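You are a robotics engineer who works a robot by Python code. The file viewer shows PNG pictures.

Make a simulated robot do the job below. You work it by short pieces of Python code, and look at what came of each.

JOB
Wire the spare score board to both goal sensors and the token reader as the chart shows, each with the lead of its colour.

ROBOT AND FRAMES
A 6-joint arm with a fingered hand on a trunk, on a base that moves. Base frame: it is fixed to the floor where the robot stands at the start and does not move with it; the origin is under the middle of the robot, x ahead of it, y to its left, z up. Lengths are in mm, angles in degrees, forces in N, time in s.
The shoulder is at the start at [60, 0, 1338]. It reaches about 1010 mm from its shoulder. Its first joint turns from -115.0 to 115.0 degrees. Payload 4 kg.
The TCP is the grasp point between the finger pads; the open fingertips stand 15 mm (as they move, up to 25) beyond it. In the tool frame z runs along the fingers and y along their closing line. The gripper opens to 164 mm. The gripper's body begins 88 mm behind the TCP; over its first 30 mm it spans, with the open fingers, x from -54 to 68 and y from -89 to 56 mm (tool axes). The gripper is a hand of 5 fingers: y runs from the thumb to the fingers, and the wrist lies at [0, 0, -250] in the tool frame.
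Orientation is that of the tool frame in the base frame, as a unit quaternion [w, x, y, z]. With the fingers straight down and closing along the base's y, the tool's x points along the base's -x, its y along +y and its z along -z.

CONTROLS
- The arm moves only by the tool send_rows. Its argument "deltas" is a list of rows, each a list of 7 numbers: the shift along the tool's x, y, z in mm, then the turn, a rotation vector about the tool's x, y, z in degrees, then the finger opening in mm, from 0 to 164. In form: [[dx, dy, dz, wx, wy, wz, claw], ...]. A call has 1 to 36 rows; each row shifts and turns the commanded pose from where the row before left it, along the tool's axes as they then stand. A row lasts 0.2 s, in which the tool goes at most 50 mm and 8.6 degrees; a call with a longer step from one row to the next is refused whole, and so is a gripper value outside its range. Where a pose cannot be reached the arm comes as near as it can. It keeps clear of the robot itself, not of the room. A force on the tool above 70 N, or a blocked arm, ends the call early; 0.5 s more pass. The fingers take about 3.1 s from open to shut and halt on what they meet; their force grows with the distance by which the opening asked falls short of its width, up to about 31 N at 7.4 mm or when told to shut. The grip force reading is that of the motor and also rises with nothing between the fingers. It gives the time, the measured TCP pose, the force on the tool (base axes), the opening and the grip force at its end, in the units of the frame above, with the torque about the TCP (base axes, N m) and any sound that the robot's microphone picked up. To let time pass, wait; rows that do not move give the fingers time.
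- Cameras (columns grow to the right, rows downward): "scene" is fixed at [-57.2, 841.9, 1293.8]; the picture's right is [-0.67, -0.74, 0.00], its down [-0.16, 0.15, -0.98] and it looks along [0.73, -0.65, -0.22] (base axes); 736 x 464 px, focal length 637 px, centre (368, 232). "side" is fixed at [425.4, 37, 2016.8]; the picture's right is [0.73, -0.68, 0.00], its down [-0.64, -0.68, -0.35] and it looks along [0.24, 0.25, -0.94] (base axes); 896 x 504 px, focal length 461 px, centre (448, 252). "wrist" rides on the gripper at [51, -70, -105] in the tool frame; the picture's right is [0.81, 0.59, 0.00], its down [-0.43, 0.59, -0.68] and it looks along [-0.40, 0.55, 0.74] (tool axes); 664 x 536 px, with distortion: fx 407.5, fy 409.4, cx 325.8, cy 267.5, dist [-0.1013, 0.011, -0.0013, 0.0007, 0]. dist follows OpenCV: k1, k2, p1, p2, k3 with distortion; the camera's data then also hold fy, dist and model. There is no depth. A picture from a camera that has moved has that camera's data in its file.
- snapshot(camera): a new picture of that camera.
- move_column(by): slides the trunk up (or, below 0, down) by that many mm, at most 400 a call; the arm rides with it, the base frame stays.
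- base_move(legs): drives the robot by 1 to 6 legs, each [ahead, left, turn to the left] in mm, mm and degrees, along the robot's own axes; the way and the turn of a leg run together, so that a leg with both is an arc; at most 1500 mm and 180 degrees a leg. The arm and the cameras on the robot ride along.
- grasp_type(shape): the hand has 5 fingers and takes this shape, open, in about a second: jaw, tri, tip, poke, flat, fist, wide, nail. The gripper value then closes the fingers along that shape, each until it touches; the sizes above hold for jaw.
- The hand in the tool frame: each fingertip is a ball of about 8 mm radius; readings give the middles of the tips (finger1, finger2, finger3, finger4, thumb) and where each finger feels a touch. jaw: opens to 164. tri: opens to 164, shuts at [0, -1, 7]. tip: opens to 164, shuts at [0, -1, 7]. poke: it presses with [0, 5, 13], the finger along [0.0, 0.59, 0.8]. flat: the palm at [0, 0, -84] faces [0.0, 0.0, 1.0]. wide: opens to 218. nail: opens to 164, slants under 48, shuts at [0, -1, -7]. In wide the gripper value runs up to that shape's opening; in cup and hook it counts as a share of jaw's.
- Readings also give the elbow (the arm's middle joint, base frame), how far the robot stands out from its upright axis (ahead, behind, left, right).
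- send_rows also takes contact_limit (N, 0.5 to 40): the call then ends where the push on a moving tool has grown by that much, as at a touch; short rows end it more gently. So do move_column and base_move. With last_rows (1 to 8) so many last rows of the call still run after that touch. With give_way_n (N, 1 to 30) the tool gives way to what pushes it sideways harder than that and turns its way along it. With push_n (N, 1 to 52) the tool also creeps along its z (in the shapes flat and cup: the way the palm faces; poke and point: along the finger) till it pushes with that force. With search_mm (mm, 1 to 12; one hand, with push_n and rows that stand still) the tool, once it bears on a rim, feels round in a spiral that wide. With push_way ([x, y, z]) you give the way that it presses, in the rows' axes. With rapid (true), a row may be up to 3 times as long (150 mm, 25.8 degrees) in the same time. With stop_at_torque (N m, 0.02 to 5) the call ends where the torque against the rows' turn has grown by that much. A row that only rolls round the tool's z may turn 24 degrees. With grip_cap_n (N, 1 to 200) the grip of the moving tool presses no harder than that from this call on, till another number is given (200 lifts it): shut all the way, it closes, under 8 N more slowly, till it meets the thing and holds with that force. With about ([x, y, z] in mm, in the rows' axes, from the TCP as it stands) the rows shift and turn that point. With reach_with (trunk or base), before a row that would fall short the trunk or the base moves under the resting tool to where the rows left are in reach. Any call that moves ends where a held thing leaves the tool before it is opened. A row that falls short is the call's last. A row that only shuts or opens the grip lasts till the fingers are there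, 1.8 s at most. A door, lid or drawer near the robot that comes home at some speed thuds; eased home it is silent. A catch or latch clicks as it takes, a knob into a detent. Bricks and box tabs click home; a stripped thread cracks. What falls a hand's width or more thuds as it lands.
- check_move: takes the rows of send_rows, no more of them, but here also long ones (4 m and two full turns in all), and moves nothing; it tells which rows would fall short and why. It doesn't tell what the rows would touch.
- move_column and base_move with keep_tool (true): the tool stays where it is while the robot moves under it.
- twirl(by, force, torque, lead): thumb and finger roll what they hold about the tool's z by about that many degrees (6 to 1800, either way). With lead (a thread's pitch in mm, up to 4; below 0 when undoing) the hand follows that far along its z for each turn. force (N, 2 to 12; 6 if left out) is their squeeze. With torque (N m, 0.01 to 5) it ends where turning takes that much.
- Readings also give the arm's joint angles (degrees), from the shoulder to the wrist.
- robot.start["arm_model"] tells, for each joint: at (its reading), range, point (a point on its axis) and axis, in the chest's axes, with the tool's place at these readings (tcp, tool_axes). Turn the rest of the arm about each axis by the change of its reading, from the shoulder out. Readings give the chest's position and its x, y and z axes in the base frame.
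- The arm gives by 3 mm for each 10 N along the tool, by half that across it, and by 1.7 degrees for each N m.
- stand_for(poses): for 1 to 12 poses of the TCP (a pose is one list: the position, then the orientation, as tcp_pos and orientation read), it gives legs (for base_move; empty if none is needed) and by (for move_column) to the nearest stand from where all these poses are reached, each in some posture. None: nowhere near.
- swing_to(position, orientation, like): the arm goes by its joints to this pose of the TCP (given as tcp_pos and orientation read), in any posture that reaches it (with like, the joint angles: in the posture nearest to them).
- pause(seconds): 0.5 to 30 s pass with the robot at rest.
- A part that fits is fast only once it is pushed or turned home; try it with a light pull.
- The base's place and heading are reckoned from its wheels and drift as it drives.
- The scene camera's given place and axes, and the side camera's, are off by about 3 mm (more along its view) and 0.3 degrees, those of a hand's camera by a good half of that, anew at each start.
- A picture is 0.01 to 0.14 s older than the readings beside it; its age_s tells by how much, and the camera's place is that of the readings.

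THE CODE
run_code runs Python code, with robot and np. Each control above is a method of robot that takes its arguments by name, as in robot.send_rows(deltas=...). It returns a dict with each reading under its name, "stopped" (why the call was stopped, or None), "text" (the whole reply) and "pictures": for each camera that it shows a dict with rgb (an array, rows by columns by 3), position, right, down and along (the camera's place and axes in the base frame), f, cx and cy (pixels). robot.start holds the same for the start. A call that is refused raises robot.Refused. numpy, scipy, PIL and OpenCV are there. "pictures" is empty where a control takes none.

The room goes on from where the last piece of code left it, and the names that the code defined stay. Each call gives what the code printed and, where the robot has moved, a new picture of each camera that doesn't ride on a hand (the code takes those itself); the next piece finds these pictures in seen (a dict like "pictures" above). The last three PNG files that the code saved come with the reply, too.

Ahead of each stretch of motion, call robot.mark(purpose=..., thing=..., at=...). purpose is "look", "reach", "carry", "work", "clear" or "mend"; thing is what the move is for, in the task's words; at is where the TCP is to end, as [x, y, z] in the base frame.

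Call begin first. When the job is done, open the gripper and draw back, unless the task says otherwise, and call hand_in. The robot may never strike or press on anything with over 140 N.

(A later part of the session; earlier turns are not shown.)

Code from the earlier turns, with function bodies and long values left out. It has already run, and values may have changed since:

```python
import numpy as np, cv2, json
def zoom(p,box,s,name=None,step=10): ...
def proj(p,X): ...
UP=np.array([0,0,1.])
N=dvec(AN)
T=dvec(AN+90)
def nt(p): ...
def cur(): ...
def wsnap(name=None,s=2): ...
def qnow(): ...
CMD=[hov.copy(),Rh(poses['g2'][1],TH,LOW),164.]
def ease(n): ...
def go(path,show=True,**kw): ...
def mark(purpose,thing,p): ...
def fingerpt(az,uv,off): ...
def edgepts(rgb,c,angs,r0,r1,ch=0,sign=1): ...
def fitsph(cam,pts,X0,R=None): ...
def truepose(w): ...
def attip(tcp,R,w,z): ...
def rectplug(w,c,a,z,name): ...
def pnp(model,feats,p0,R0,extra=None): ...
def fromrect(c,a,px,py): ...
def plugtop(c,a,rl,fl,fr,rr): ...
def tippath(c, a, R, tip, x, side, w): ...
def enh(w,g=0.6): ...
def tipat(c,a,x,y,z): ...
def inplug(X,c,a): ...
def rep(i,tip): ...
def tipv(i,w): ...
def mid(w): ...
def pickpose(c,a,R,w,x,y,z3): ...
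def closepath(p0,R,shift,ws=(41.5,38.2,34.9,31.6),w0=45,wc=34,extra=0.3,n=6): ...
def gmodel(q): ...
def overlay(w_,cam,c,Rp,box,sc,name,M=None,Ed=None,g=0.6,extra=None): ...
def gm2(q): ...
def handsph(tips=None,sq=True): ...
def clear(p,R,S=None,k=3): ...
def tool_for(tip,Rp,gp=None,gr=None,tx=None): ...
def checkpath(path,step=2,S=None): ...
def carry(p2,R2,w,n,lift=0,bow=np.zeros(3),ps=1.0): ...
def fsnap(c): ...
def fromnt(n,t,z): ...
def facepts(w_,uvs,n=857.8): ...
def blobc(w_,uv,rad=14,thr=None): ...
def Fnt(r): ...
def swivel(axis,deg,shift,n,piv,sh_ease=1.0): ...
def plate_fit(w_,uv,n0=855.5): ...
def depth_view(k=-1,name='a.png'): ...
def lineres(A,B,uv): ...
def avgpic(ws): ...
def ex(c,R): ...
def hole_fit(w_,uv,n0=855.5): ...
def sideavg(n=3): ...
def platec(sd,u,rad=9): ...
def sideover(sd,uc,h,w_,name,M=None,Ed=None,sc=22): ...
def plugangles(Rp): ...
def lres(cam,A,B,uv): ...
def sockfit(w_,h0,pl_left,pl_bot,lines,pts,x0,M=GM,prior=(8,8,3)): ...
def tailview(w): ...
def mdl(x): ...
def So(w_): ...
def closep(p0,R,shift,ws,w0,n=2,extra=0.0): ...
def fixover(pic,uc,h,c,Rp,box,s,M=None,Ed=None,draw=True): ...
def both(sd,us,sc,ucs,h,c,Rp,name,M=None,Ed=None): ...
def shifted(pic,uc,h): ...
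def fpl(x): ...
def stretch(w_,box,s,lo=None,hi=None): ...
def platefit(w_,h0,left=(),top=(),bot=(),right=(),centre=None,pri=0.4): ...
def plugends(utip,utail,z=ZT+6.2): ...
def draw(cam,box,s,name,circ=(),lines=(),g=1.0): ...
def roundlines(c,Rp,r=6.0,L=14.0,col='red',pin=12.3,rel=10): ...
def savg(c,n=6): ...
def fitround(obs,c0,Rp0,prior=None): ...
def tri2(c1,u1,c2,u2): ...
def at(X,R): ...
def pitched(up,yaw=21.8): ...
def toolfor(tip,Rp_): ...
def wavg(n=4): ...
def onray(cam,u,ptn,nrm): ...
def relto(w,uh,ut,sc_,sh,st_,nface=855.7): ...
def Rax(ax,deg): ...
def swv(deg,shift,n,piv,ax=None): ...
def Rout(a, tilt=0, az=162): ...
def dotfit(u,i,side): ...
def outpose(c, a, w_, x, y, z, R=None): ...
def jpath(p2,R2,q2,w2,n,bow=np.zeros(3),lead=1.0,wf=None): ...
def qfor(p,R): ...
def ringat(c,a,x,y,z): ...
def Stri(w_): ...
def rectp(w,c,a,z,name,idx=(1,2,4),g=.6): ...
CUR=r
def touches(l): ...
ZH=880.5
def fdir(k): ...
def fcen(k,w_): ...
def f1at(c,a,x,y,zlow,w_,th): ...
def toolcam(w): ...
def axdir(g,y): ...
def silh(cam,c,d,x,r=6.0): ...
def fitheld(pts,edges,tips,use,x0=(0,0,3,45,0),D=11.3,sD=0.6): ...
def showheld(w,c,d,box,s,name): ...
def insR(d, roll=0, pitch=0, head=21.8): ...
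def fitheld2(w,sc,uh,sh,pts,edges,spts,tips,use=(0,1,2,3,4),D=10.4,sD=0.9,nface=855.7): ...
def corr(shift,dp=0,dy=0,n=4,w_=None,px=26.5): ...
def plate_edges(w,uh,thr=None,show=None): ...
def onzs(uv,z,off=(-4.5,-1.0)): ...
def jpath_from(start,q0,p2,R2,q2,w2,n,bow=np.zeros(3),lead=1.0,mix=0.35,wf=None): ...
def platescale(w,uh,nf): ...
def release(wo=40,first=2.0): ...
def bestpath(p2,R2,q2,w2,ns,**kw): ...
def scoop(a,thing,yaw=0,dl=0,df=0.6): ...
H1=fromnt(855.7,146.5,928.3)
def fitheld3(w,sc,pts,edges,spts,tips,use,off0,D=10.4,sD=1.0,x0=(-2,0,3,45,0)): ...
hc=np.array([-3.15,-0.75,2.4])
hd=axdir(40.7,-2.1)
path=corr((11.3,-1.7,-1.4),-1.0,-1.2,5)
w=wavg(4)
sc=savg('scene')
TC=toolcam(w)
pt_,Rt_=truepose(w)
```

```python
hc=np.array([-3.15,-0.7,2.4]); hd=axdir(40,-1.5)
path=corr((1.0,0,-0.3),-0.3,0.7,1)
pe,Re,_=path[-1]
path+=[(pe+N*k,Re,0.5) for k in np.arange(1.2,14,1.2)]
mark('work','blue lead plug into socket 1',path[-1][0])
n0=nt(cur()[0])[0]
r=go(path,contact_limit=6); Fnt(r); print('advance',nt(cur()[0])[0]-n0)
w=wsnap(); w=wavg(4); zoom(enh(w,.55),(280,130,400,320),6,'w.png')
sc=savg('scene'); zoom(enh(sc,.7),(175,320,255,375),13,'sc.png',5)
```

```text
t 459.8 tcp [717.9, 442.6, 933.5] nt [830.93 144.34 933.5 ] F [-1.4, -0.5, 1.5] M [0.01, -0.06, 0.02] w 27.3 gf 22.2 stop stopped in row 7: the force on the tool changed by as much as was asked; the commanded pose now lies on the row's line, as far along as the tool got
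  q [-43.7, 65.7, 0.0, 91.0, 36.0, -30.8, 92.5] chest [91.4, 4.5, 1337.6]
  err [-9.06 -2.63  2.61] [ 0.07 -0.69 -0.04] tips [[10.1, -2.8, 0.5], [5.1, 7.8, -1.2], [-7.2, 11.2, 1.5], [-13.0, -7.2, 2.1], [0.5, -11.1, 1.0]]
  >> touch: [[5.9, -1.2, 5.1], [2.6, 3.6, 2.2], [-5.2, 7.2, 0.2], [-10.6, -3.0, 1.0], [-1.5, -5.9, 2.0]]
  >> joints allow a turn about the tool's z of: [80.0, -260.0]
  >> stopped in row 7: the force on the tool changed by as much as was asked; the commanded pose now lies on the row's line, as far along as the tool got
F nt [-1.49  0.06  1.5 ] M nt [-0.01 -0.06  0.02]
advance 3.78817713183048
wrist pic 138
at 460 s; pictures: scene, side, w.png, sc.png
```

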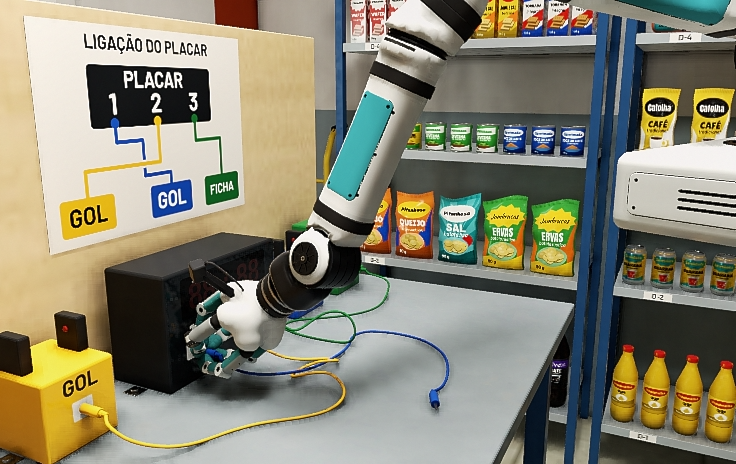

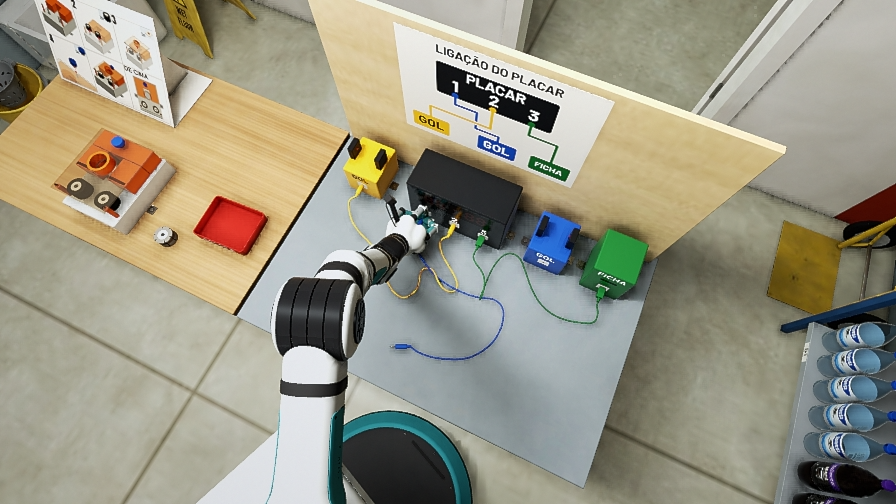

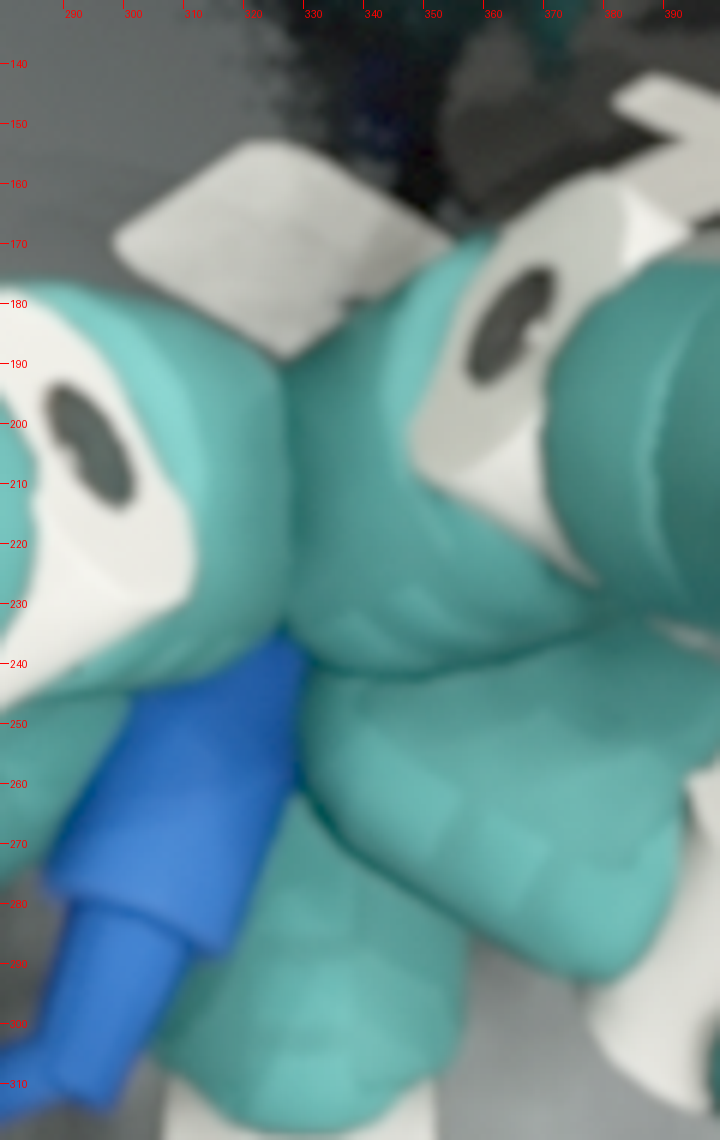

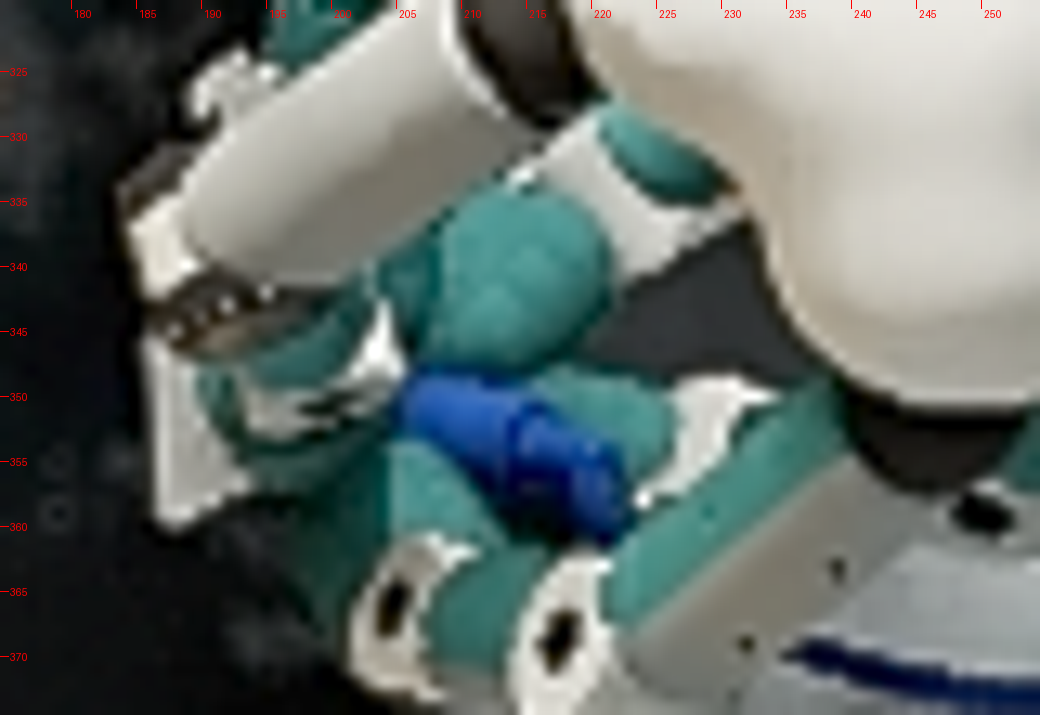

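```python
p0=CMD[0].copy(); Re=CMD[1].copy(); n0=nt(cur()[0])[0]
pe=p0+UP*1.4
path=[(pe+N*0.2,Re,0.5)]+[(pe+N*k,Re,0.5) for k in np.arange(1.4,14,1.2)]
mark('work','blue lead plug into socket 1',p0+N*10)
r=go(path,contact_limit=9); Fnt(r); print('advance',nt(cur()[0])[0]-n0)
w=wsnap(); w=wavg(4); zoom(enh(w,.55),(280,130,400,320),6,'w.png')
sc=savg('scene'); zoom(enh(sc,.7),(175,320,255,375),13,'sc.png',5)
```

```text
t 462.4 tcp [722.3, 444.9, 933.8] nt [835.87 144.84 933.8 ] F [-3.6, -0.9, 0.9] M [0.11, -0.15, 0.02] w 27.4 gf 21.5 stop stopped in row 11: the force on the tool changed by as much as was asked; the commanded pose now lies on the row's line, as far along as the tool got
  q [-43.5, 66.1, 0.0, 89.9, 36.1, -30.4, 92.1] chest [91.3, 4.4, 1337.6]
  err [-8.04 -2.68 -1.1 ] [0.1  0.   0.05] tips [[9.7, -2.5, 1.9], [5.1, 7.8, -1.2], [-7.2, 12.2, 2.0], [-13.0, -7.2, 2.1], [0.5, -11.1, 1.0]]
  >> touch: [[5.5, -1.0, 4.7], [2.9, 4.4, 2.1], [-4.8, 6.8, 0.3], [-10.0, -3.8, 1.1], [-0.7, -6.3, 2.6]]
  >> joints allow a turn about the tool's z of: [80.0, -260.0]
  >> stopped in row 11: the force on the tool changed by as much as was asked; the commanded pose now lies on the row's line, as far along as the tool got
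F nt [-3.68  0.5   0.9 ] M nt [ 0.05 -0.18  0.02]
advance 4.93948366004156
wrist pic 139
at 462 s; pictures: scene, side, w.png, sc.png
```

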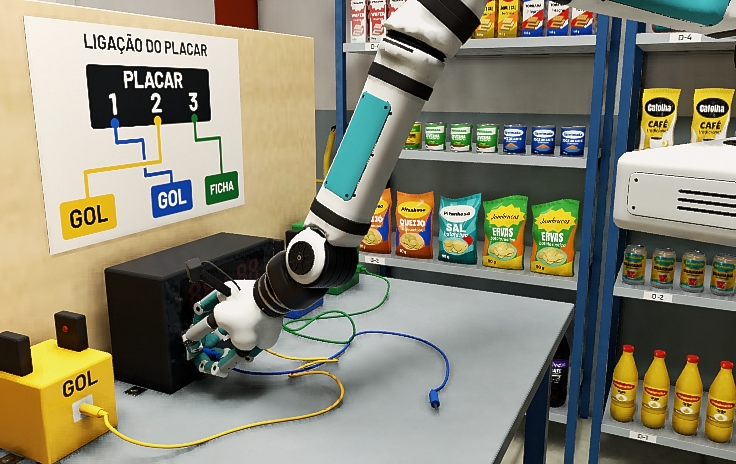

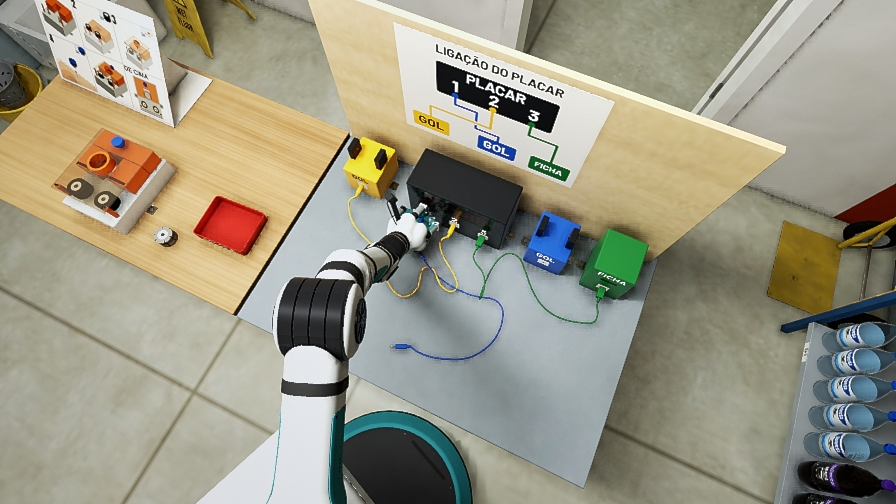

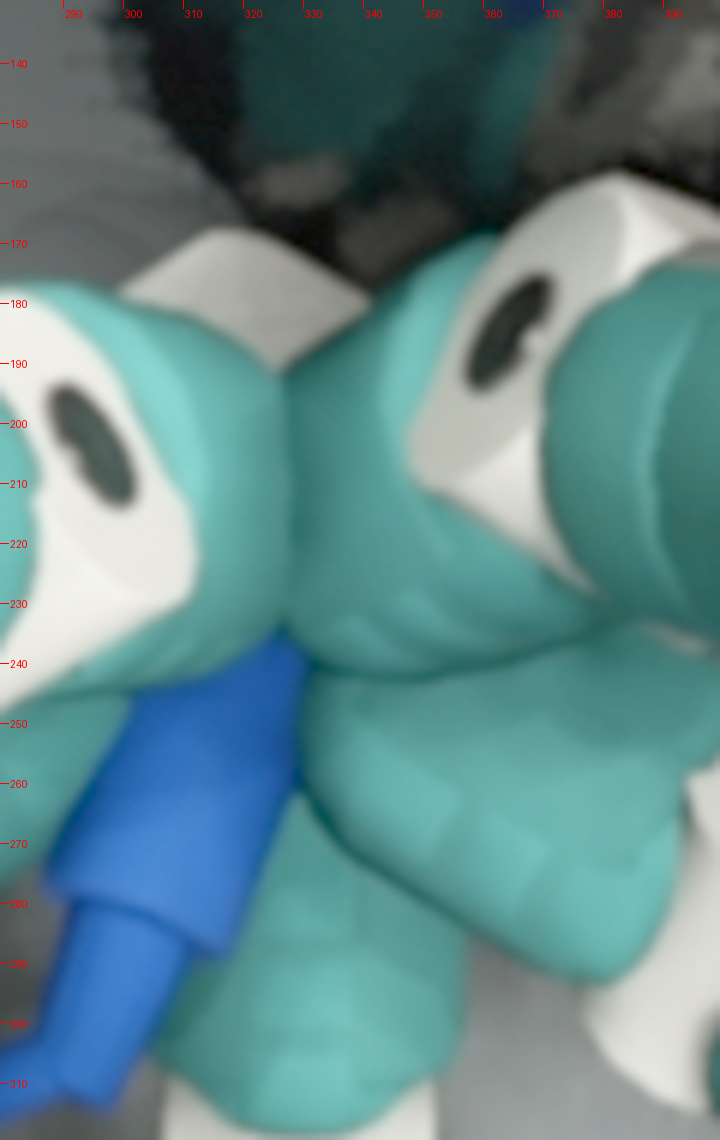

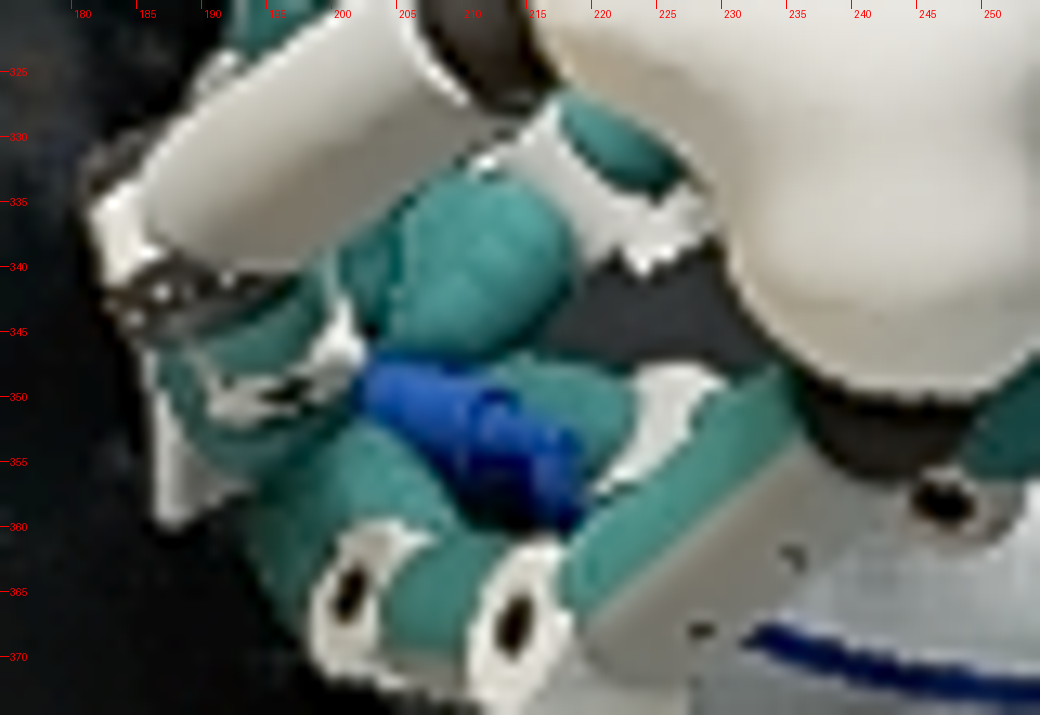

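```python
p0=CMD[0].copy(); Re=CMD[1].copy(); piv0=hc.copy(); piv1=np.array([-1.9,-0.8,2.3]); X0=p0+Re@piv0; n0=nt(cur()[0])[0]
path=[]
for s,k in [(0.1,0),(0.27,0),(0.47,0.3),(0.67,0.7),(0.84,1.2),(0.95,1.7),(1,2.2)]:
    R=Rax(T,-16*s)@Re; path.append((X0+N*k-R@(piv0+(piv1-piv0)*s),R,0.5))
S=[(('tip%d'%i),np.array(t),8) for i,t in enumerate(CUR['fingertips'])]+[s_ for s_ in So(22) if not s_[0].startswith('tip')]
print(clear(path[-1][0],path[-1][1],S,8))
mark('work','blue lead plug into socket 1',path[-1][0])
r=go(path,contact_limit=14); Fnt(r); print('advance',nt(cur()[0])[0]-n0)
w=wsnap(); w=wavg(4); zoom(enh(w,.55),(280,130,400,320),6,'w.png')
sc=savg('scene'); zoom(enh(sc,.7),(175,320,255,375),13,'sc.png',5)
```

```text
[(7.1, 'dj0', 'score'), (7.7, 'tip0', 'score'), (10.6, 'tip4', 'score'), (13.7, 'tip1', 'score'), (15.0, 'tip3', 'score'), (15.7, 'tip2', 'score'), (15.8, 'mj2', 'table'), (15.9, 'dj4', 'score')]
t 464.3 tcp [722.3, 444.7, 932.5] nt [835.79 144.66 932.5 ] F [-4.6, -1.3, -3.3] M [-0.06, 0.14, 0.02] w 27.8 gf 22.2 stop None
  q [-44.8, 72.5, 0.0, 90.2, 28.0, -51.1, 101.6] chest [91.4, 4.8, 1337.6]
  err [-0.65 -0.82  0.05] [-0.11  0.68  0.02] tips [[8.6, -4.3, 1.8], [5.1, 7.8, -1.2], [-5.2, 11.0, 0.9], [-12.8, -5.9, 0.5], [0.0, -11.8, 0.0]]
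  >> touch: [[7.0, -1.7, 5.0], [2.0, 3.9, 1.1], [-4.8, 6.7, 0.8], [-9.9, -3.9, -0.4], [-0.7, -5.3, 2.0]]
  >> joints allow a turn about the tool's z of: [70.0, -270.0]
F nt [-4.75  0.5  -3.3 ] M nt [-0.    0.15  0.02]
advance -0.0742735671100263
wrist pic 140
at 464 s; pictures: scene, side, w.png, sc.png
```

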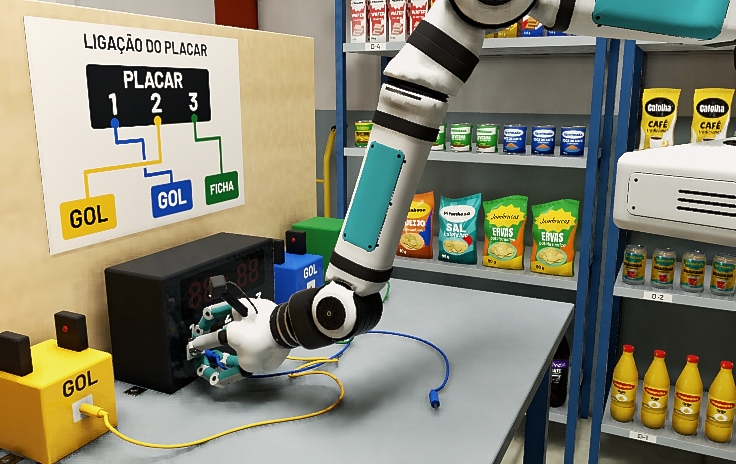

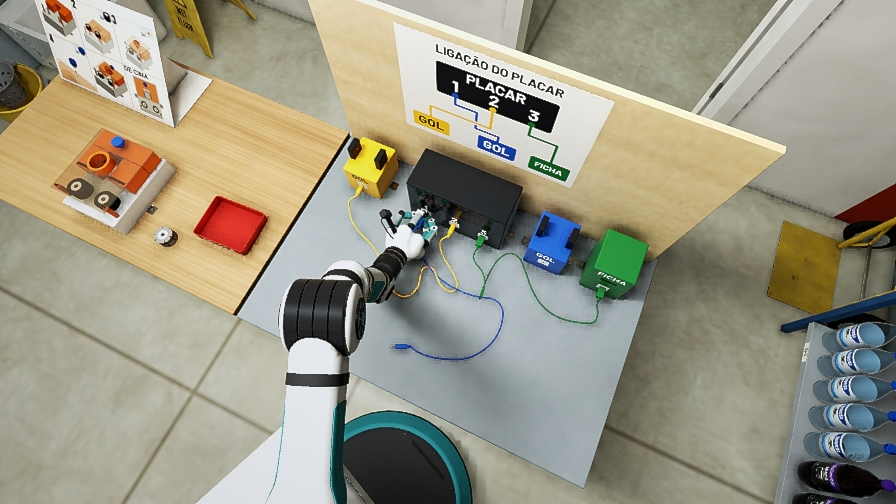

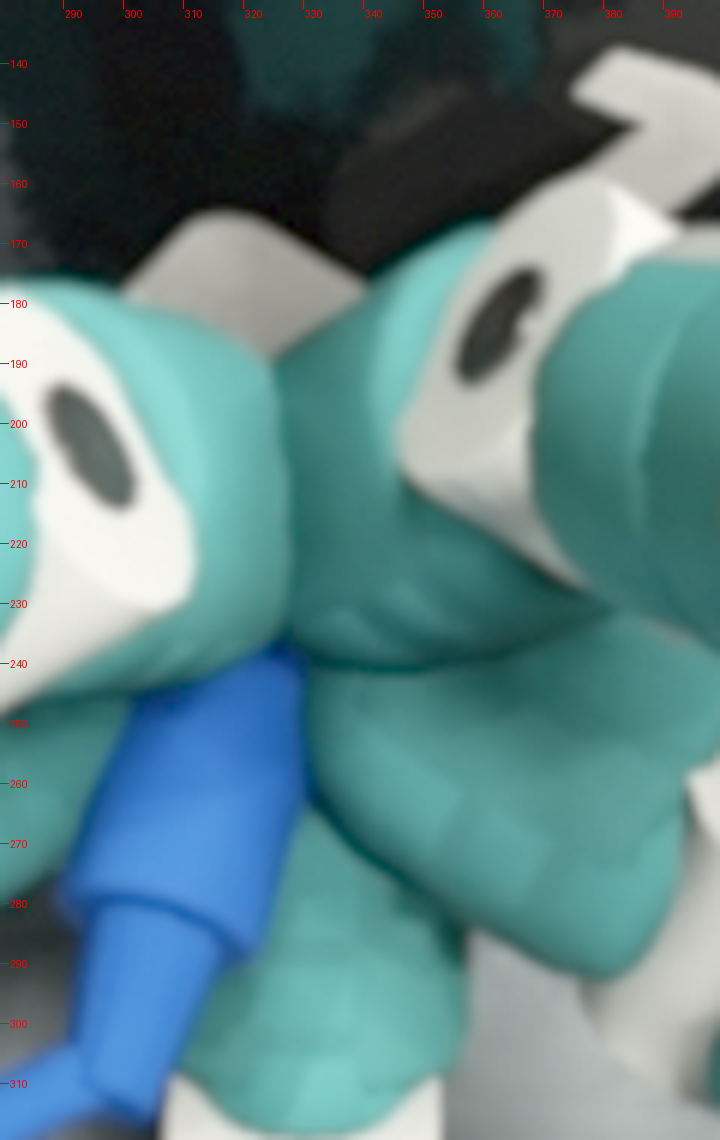

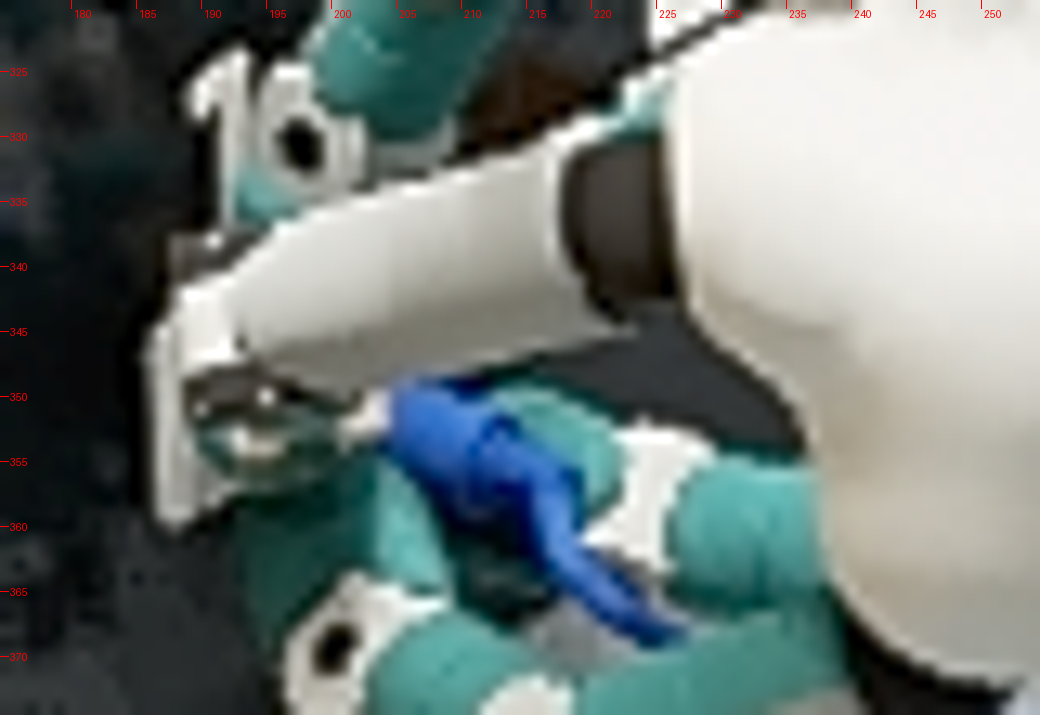

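```python
offs=np.array([193.1,349.0])-proj(sc,H1)
for d_ in (28,31,33,35): print(d_,proj(sc,H1-N*d_)+offs,proj(sc,H1-N*(d_+10))+offs)
print('per mm up',proj(sc,H1-N*33+UP)-proj(sc,H1-N*33),'per mm left',proj(sc,H1-N*33+T)-proj(sc,H1-N*33))
TC=toolcam(w); pt_,Rt_=truepose(w)
c_,d_=fitheld([(-14,(305.8,283),1),(-24,(298,311),1.5)],[(289,277),(301,248),(323,285),(330,262)],CUR['fingertips'],[0,1,2,3,4],x0=(0,0,3,30,0),D=10.4,sD=0.9)
print('pitch',np.degrees(np.arcsin((Rt_@d_)[2])),nt(pt_+Rt_@(c_+d_*26.5)),nt(pt_+Rt_@(c_-d_*14)))
```

```text
28 [208.59 352.52] [214.22 353.8 ]
31 [210.28 352.91] [215.93 354.19]
33 [211.4  353.16] [217.06 354.45]
35 [212.53 353.42] [218.2  354.71]
per mm up [-0.04 -0.66] per mm left [-0.46  0.26]
c [-2.79 -0.    2.85] gamma,yaw [44.97 -6.32] sd [0.38 0.4  0.51 5.27 2.37] res [-0.  -0.3 -1.3 -0.1  0.1  3.  -1.1 -2.4 -1.2  1.6 -1.1 -0.3  1.7]
tips along plug [7.9, -0.4, -6.4, -6.1, 3.6] pin tip [14.01 -8.53 21.48]
pitch 21.679194921767635 [861.66 147.2  937.61] [824.16 144.   922.65]
at 464 s; pictures: none, as the robot has not moved
```

```python
p0=CMD[0].copy(); Re=CMD[1].copy(); n0=nt(cur()[0])[0]; piv=np.array([-2.5,-0.6,2.5]); X0=p0+Re@piv
path=[]
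for up,k,dg in [(1.3,-0.5,0),(2.6,-0.5,0),(3.3,0,0),(3.0,1.5,0.7),(2.8,3,1.4),(2.8,4.5,1.4),(2.8,6,1.4),(2.8,7.5,1.4),(2.8,9,1.4),(2.8,10.3,1.4),(2.8,11.5,1.4)]:
    R=Rax(T,dg)@Re; path.append((X0+N*k+UP*up-R@piv,R,0.5))
mark('work','blue lead plug into socket 1',p0+N*5+UP*2.8)
r=go(path,contact_limit=20); Fnt(r); print('advance',nt(cur()[0])[0]-n0)
w=wsnap(); w=wavg(4); zoom(enh(w,.55),(280,130,400,320),6,'w.png')
sc=savg('scene'); zoom(enh(sc,.7),(175,320,255,375),13,'sc.png',5)
```

```text
t 467.0 tcp [730.1, 447.6, 935.9] nt [844.11 144.45 935.9 ] F [-14.0, -5.5, -1.9] M [-0.03, 0.04, 0.05] w 28.1 gf 22.0 stop None
  q [-44.4, 71.9, 0.0, 89.1, 28.4, -47.9, 100.3] chest [88.9, 2.8, 1337.6]
  err [-3.6  -2.22  0.61] [-0.28  0.95  0.23] tips [[8.0, -3.2, 0.1], [4.2, 7.3, -1.6], [-5.2, 11.0, 0.9], [-12.5, -6.0, 1.9], [0.0, -11.8, 0.0]]
  >> touch: [[5.4, -1.4, 3.3], [2.1, 4.5, 0.1], [-5.2, 7.2, 0.6], [-9.8, -3.4, 0.4], [0.0, -6.3, 1.5]]
  >> joints allow a turn about the tool's z of: [70.0, -270.0]
  >> heard: snap
F nt [-15.04   0.09  -1.9 ] M nt [-0.01  0.05  0.05]
advance 8.319156172766952
wrist pic 141
at 467 s; pictures: scene, side, w.png, sc.png
```

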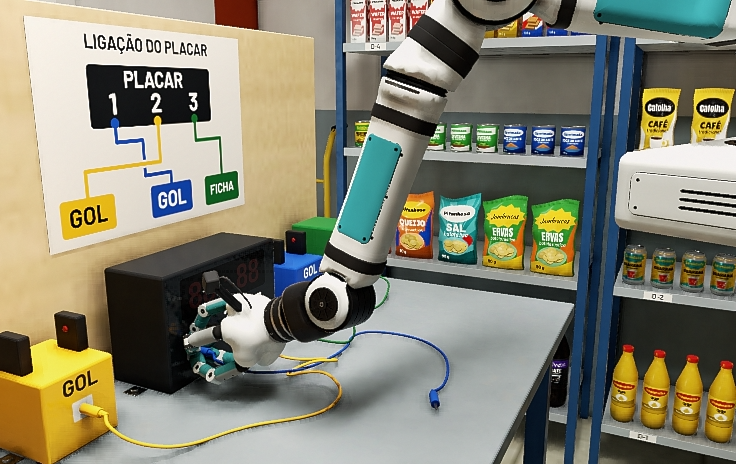

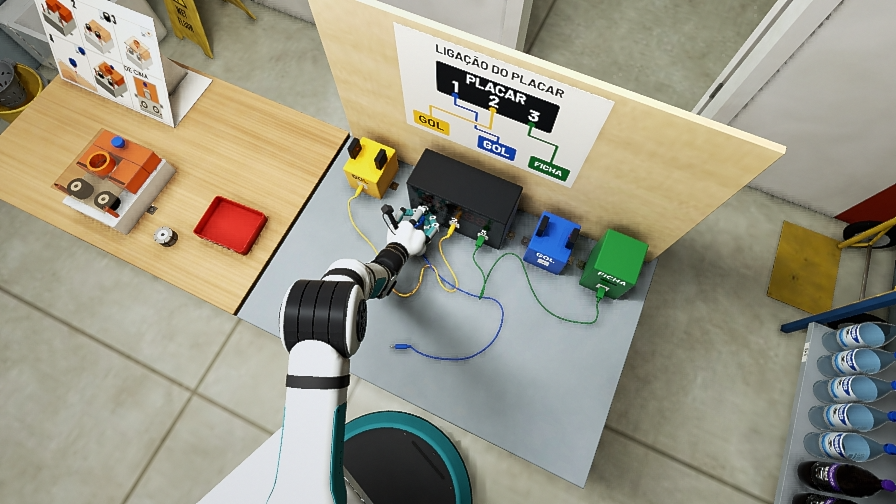

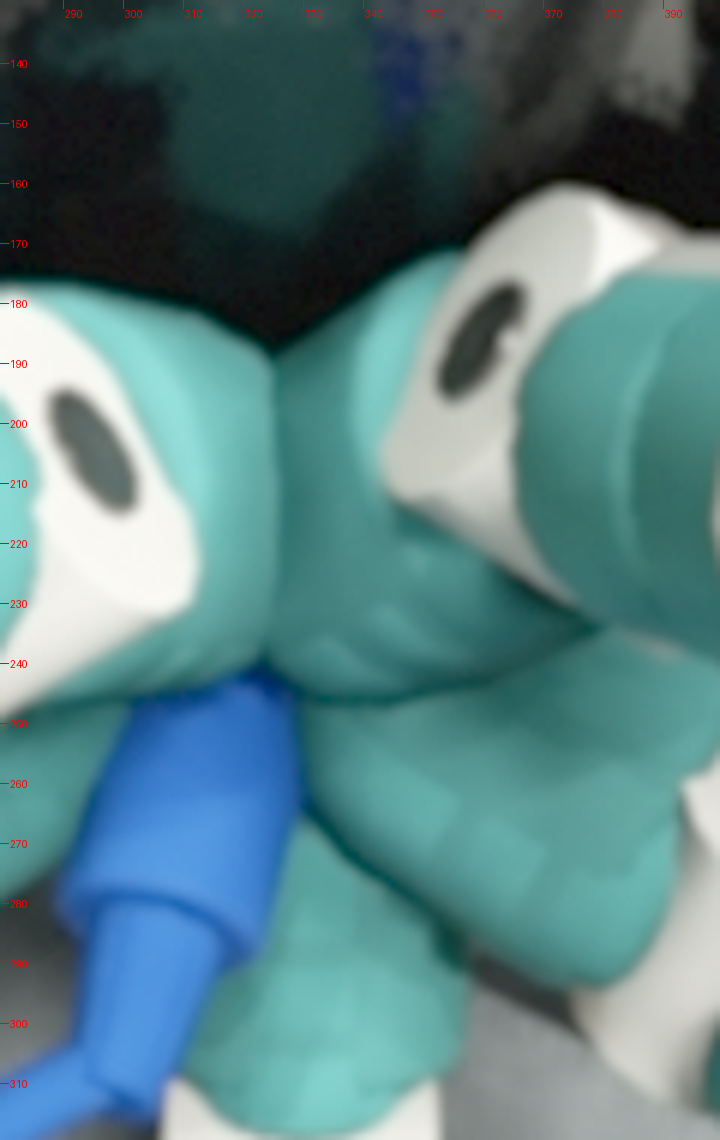

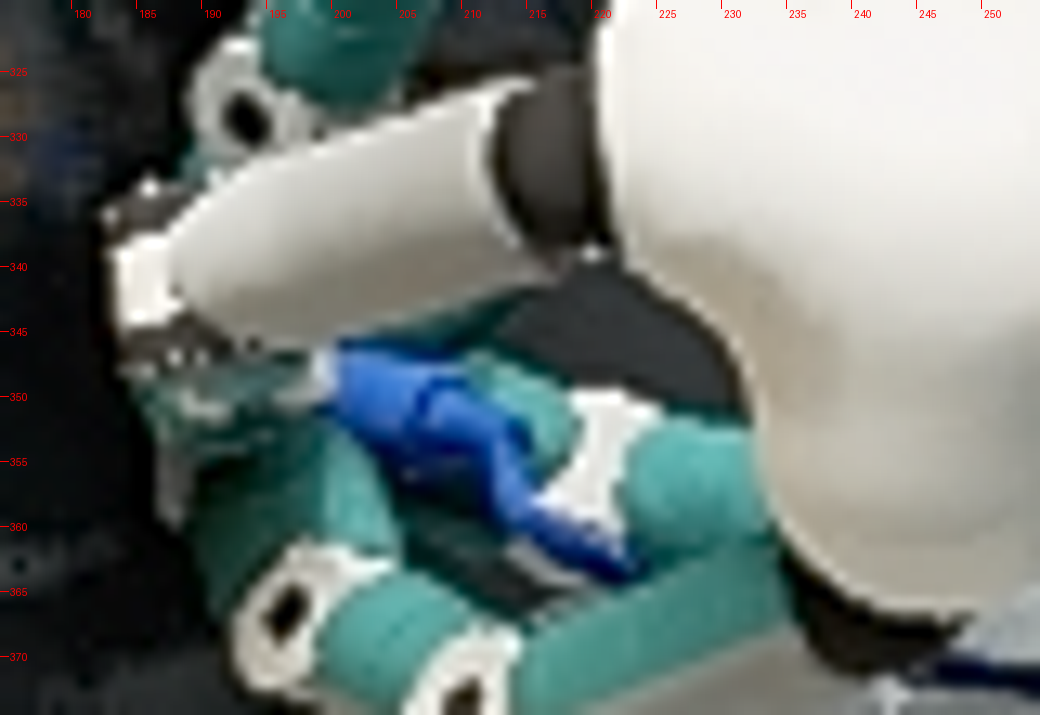

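```python
p0=CMD[0].copy(); Re=CMD[1].copy()
path=[(p0-N*k,Re,0.5) for k in (2.5,5.5,8,9.5,10.5,10.5,10.5)]
mark('work','blue lead plug in socket 1',path[-1][0])
r=go(path); Fnt(r)
sc=savg('scene',8); sd=savg('side',8); zoom(enh(sc,.8),(405,365,465,425),14,'sc.png',5); zoom(enh(sd,.8),(375,225,615,375),5,'sd.png',10)
```

```text
t 468.9 tcp [727.8, 447.5, 934.8] nt [841.94 145.22 934.8 ] F [3.2, 2.4, -4.3] M [-0.02, 0.02, -0.03] w 28.1 gf 22.3 stop None
  q [-44.5, 71.6, 0.0, 90.0, 28.3, -48.9, 100.8] chest [92.8, 4.6, 1337.8]
  err [ 3.85  1.58 -0.49] [0.06 0.74 0.11] tips [[8.0, -3.2, 0.1], [5.2, 7.4, -0.5], [-5.2, 11.0, 0.9], [-12.5, -6.0, 1.9], [0.0, -11.8, 0.0]]
  >> mean force: [2.91, 1.46, -4.62]
  >> touch: [-, [2.1, 3.5, 0.0], [-4.8, 7.0, 0.0], [-9.2, -3.1, 1.7], [-0.1, -7.6, 0.7]]
  >> joints allow a turn about the tool's z of: [70.0, -270.0]
F nt [ 3.24  0.27 -4.62] M nt [-0.01  0.03 -0.03]
at 469 s; pictures: scene, side, sc.png, sd.png
```

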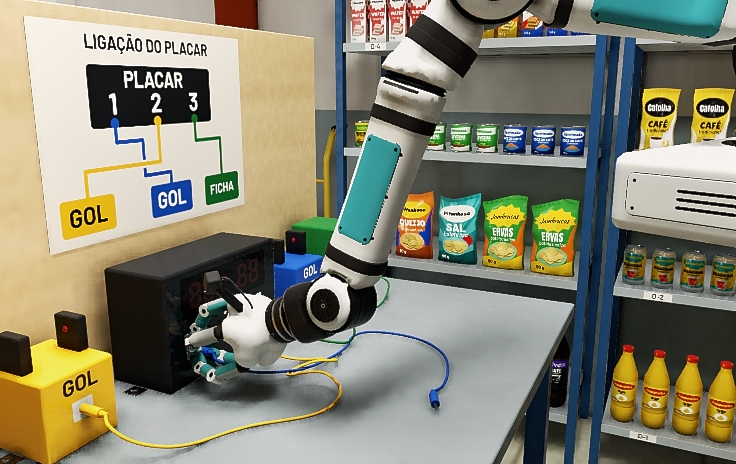

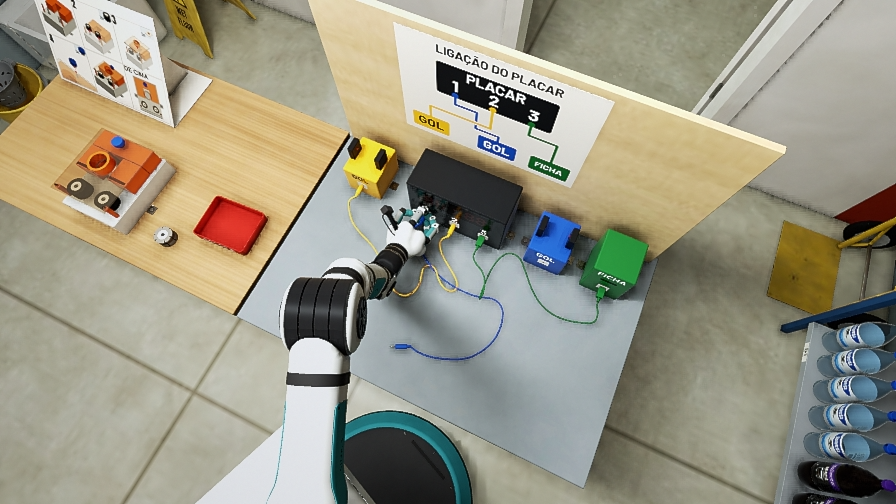

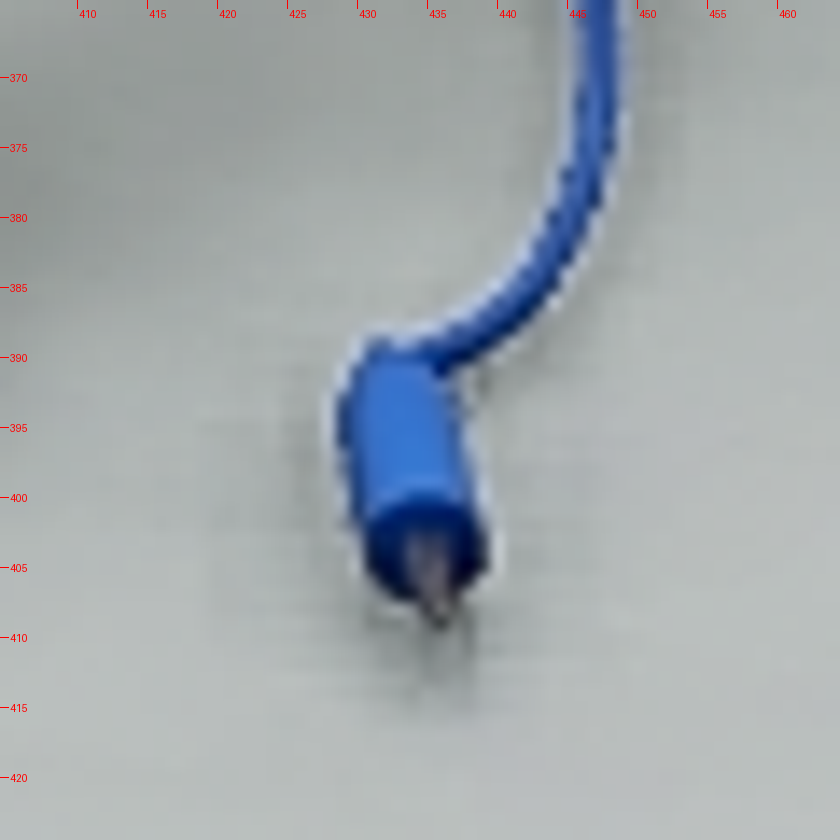

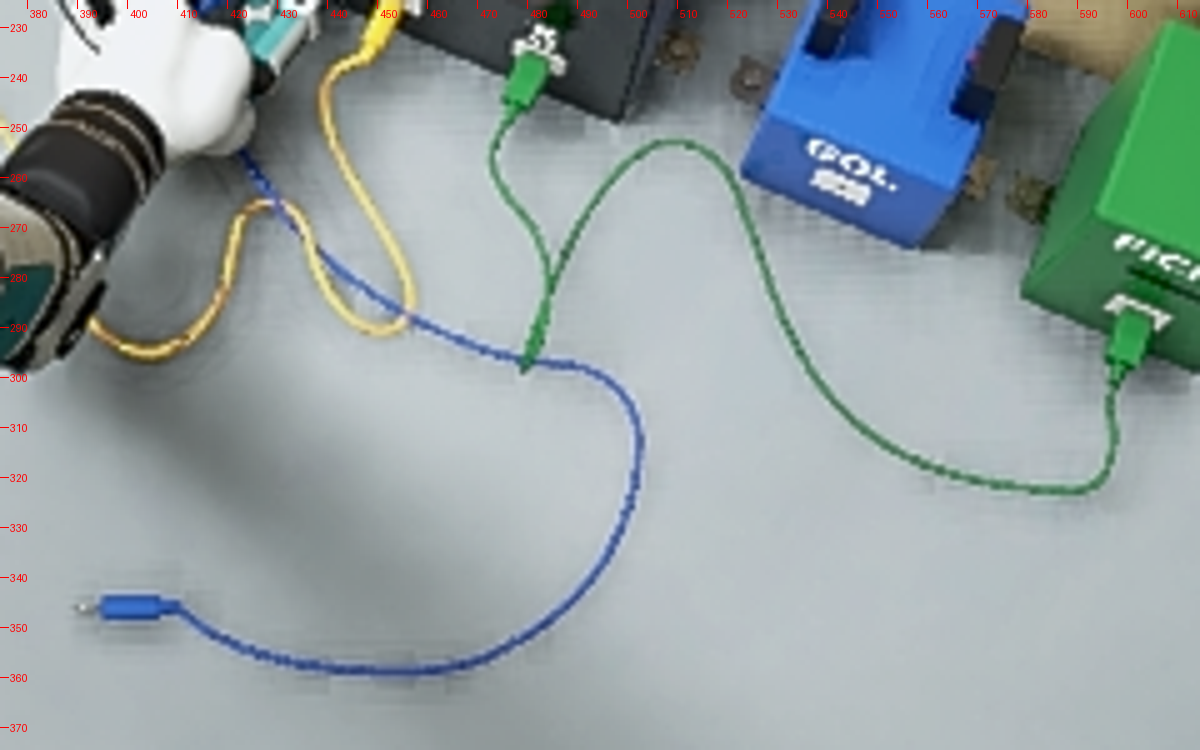

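```python
b2a=137.8; b2c=np.array([464.9,246.5,ZH+6])
w=wsnap(); pt_,Rt_=truepose(w); CMD[0]=(pt_+cur()[0])/2-N*1.9+UP*0.8
p0=CMD[0].copy(); R0=CMD[1].copy()
rel=[(p0+N*a+UP*b,R0,c) for a,b,c in[(0,-0.8,30),(-8,0,36),(-17,5,42),(-30,16,42),(-46,34,42)]]
mark('clear','blue lead plug in socket 1',rel[-1][0])
r=go(rel)
p2,R2,w2=f1at(b2c,b2a,25,0,15,32,4.5); q2=qfor(p2,R2); print(q2,nt(p2))
if r['stopped'] is None and np.linalg.norm(r['ft_force'])<2.5:
    w=wsnap(); pt_,Rt_=truepose(w); CMD[0]=(pt_+cur()[0])/2
    path=bestpath(p2,R2,q2,32,(22,23,24,21,25,26),bow=UP*42,lead=1.0)
    if path:
        mark('reach','second blue lead plug',p2)
        r=go(path)
        w=wsnap(); w=wavg(4); rectp(w,b2c,b2a,ZH+6,'r.png',idx=(0,1,2,3,4))
sc=savg('scene'); zoom(enh(sc,.8),(170,260,370,420),5,'sc.png',10)
```

```text
wrist pic 142
t 471.3 tcp [683.0, 428.7, 970.6] nt [793.36 144.4  970.6 ] F [-0.8, 0.2, -0.3] M [0.03, -0.01, 0.0] w 41.1 gf 0.1 stop None
  q [-46.8, 63.5, 0.0, 102.4, 29.1, -52.9, 102.9] chest [90.1, 3.3, 1337.5]
  err [ 0.06 -0.07  1.15] [-0.07  0.57  0.13] tips [[26.2, -7.8, 6.1], [15.4, 21.6, 5.7], [-15.7, 22.2, 5.6], [-28.3, -8.9, 7.5], [0.2, -27.6, 6.8]]
  >> joints allow a turn about the tool's z of: [70.0, -270.0]
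[-34.92  47.51 121.34  20.02  12.91 -14.49] [523.08  56.45 909.07]
wrist pic 143
n 22 mix 0.45
t 476.2 tcp [465.0, 245.7, 911.2] nt [522.99  55.44 911.2 ] F [-0.1, 0.3, 0.4] M [0.0, -0.02, 0.03] w 32.5 gf 0.0 stop None
  q [-34.7, 47.1, 0.0, 121.4, 20.1, 14.0, -14.8] chest [91.8, 2.4, 1338.4]
  err [ 0.29 -0.97  2.13] [-0.19  0.85  0.17] tips [[23.4, -8.6, 6.0], [13.9, 20.6, 6.5], [-14.6, 19.2, 7.6], [-23.2, -7.4, 6.9], [0.3, -24.1, 6.9]]
  >> joints allow a turn about the tool's z of: [190.0, -160.0]
wrist pic 144
tip 1 [25.73  2.29 27.09]
tip 2 [  7.91 -22.61  24.73]
tip 3 [-18.62 -12.58  21.43]
tip 4 [-18.79  15.36  22.46]
tip 5 [ 8.57 24.1  24.96]
at 476 s; pictures: scene, side, r.png, sc.png
```

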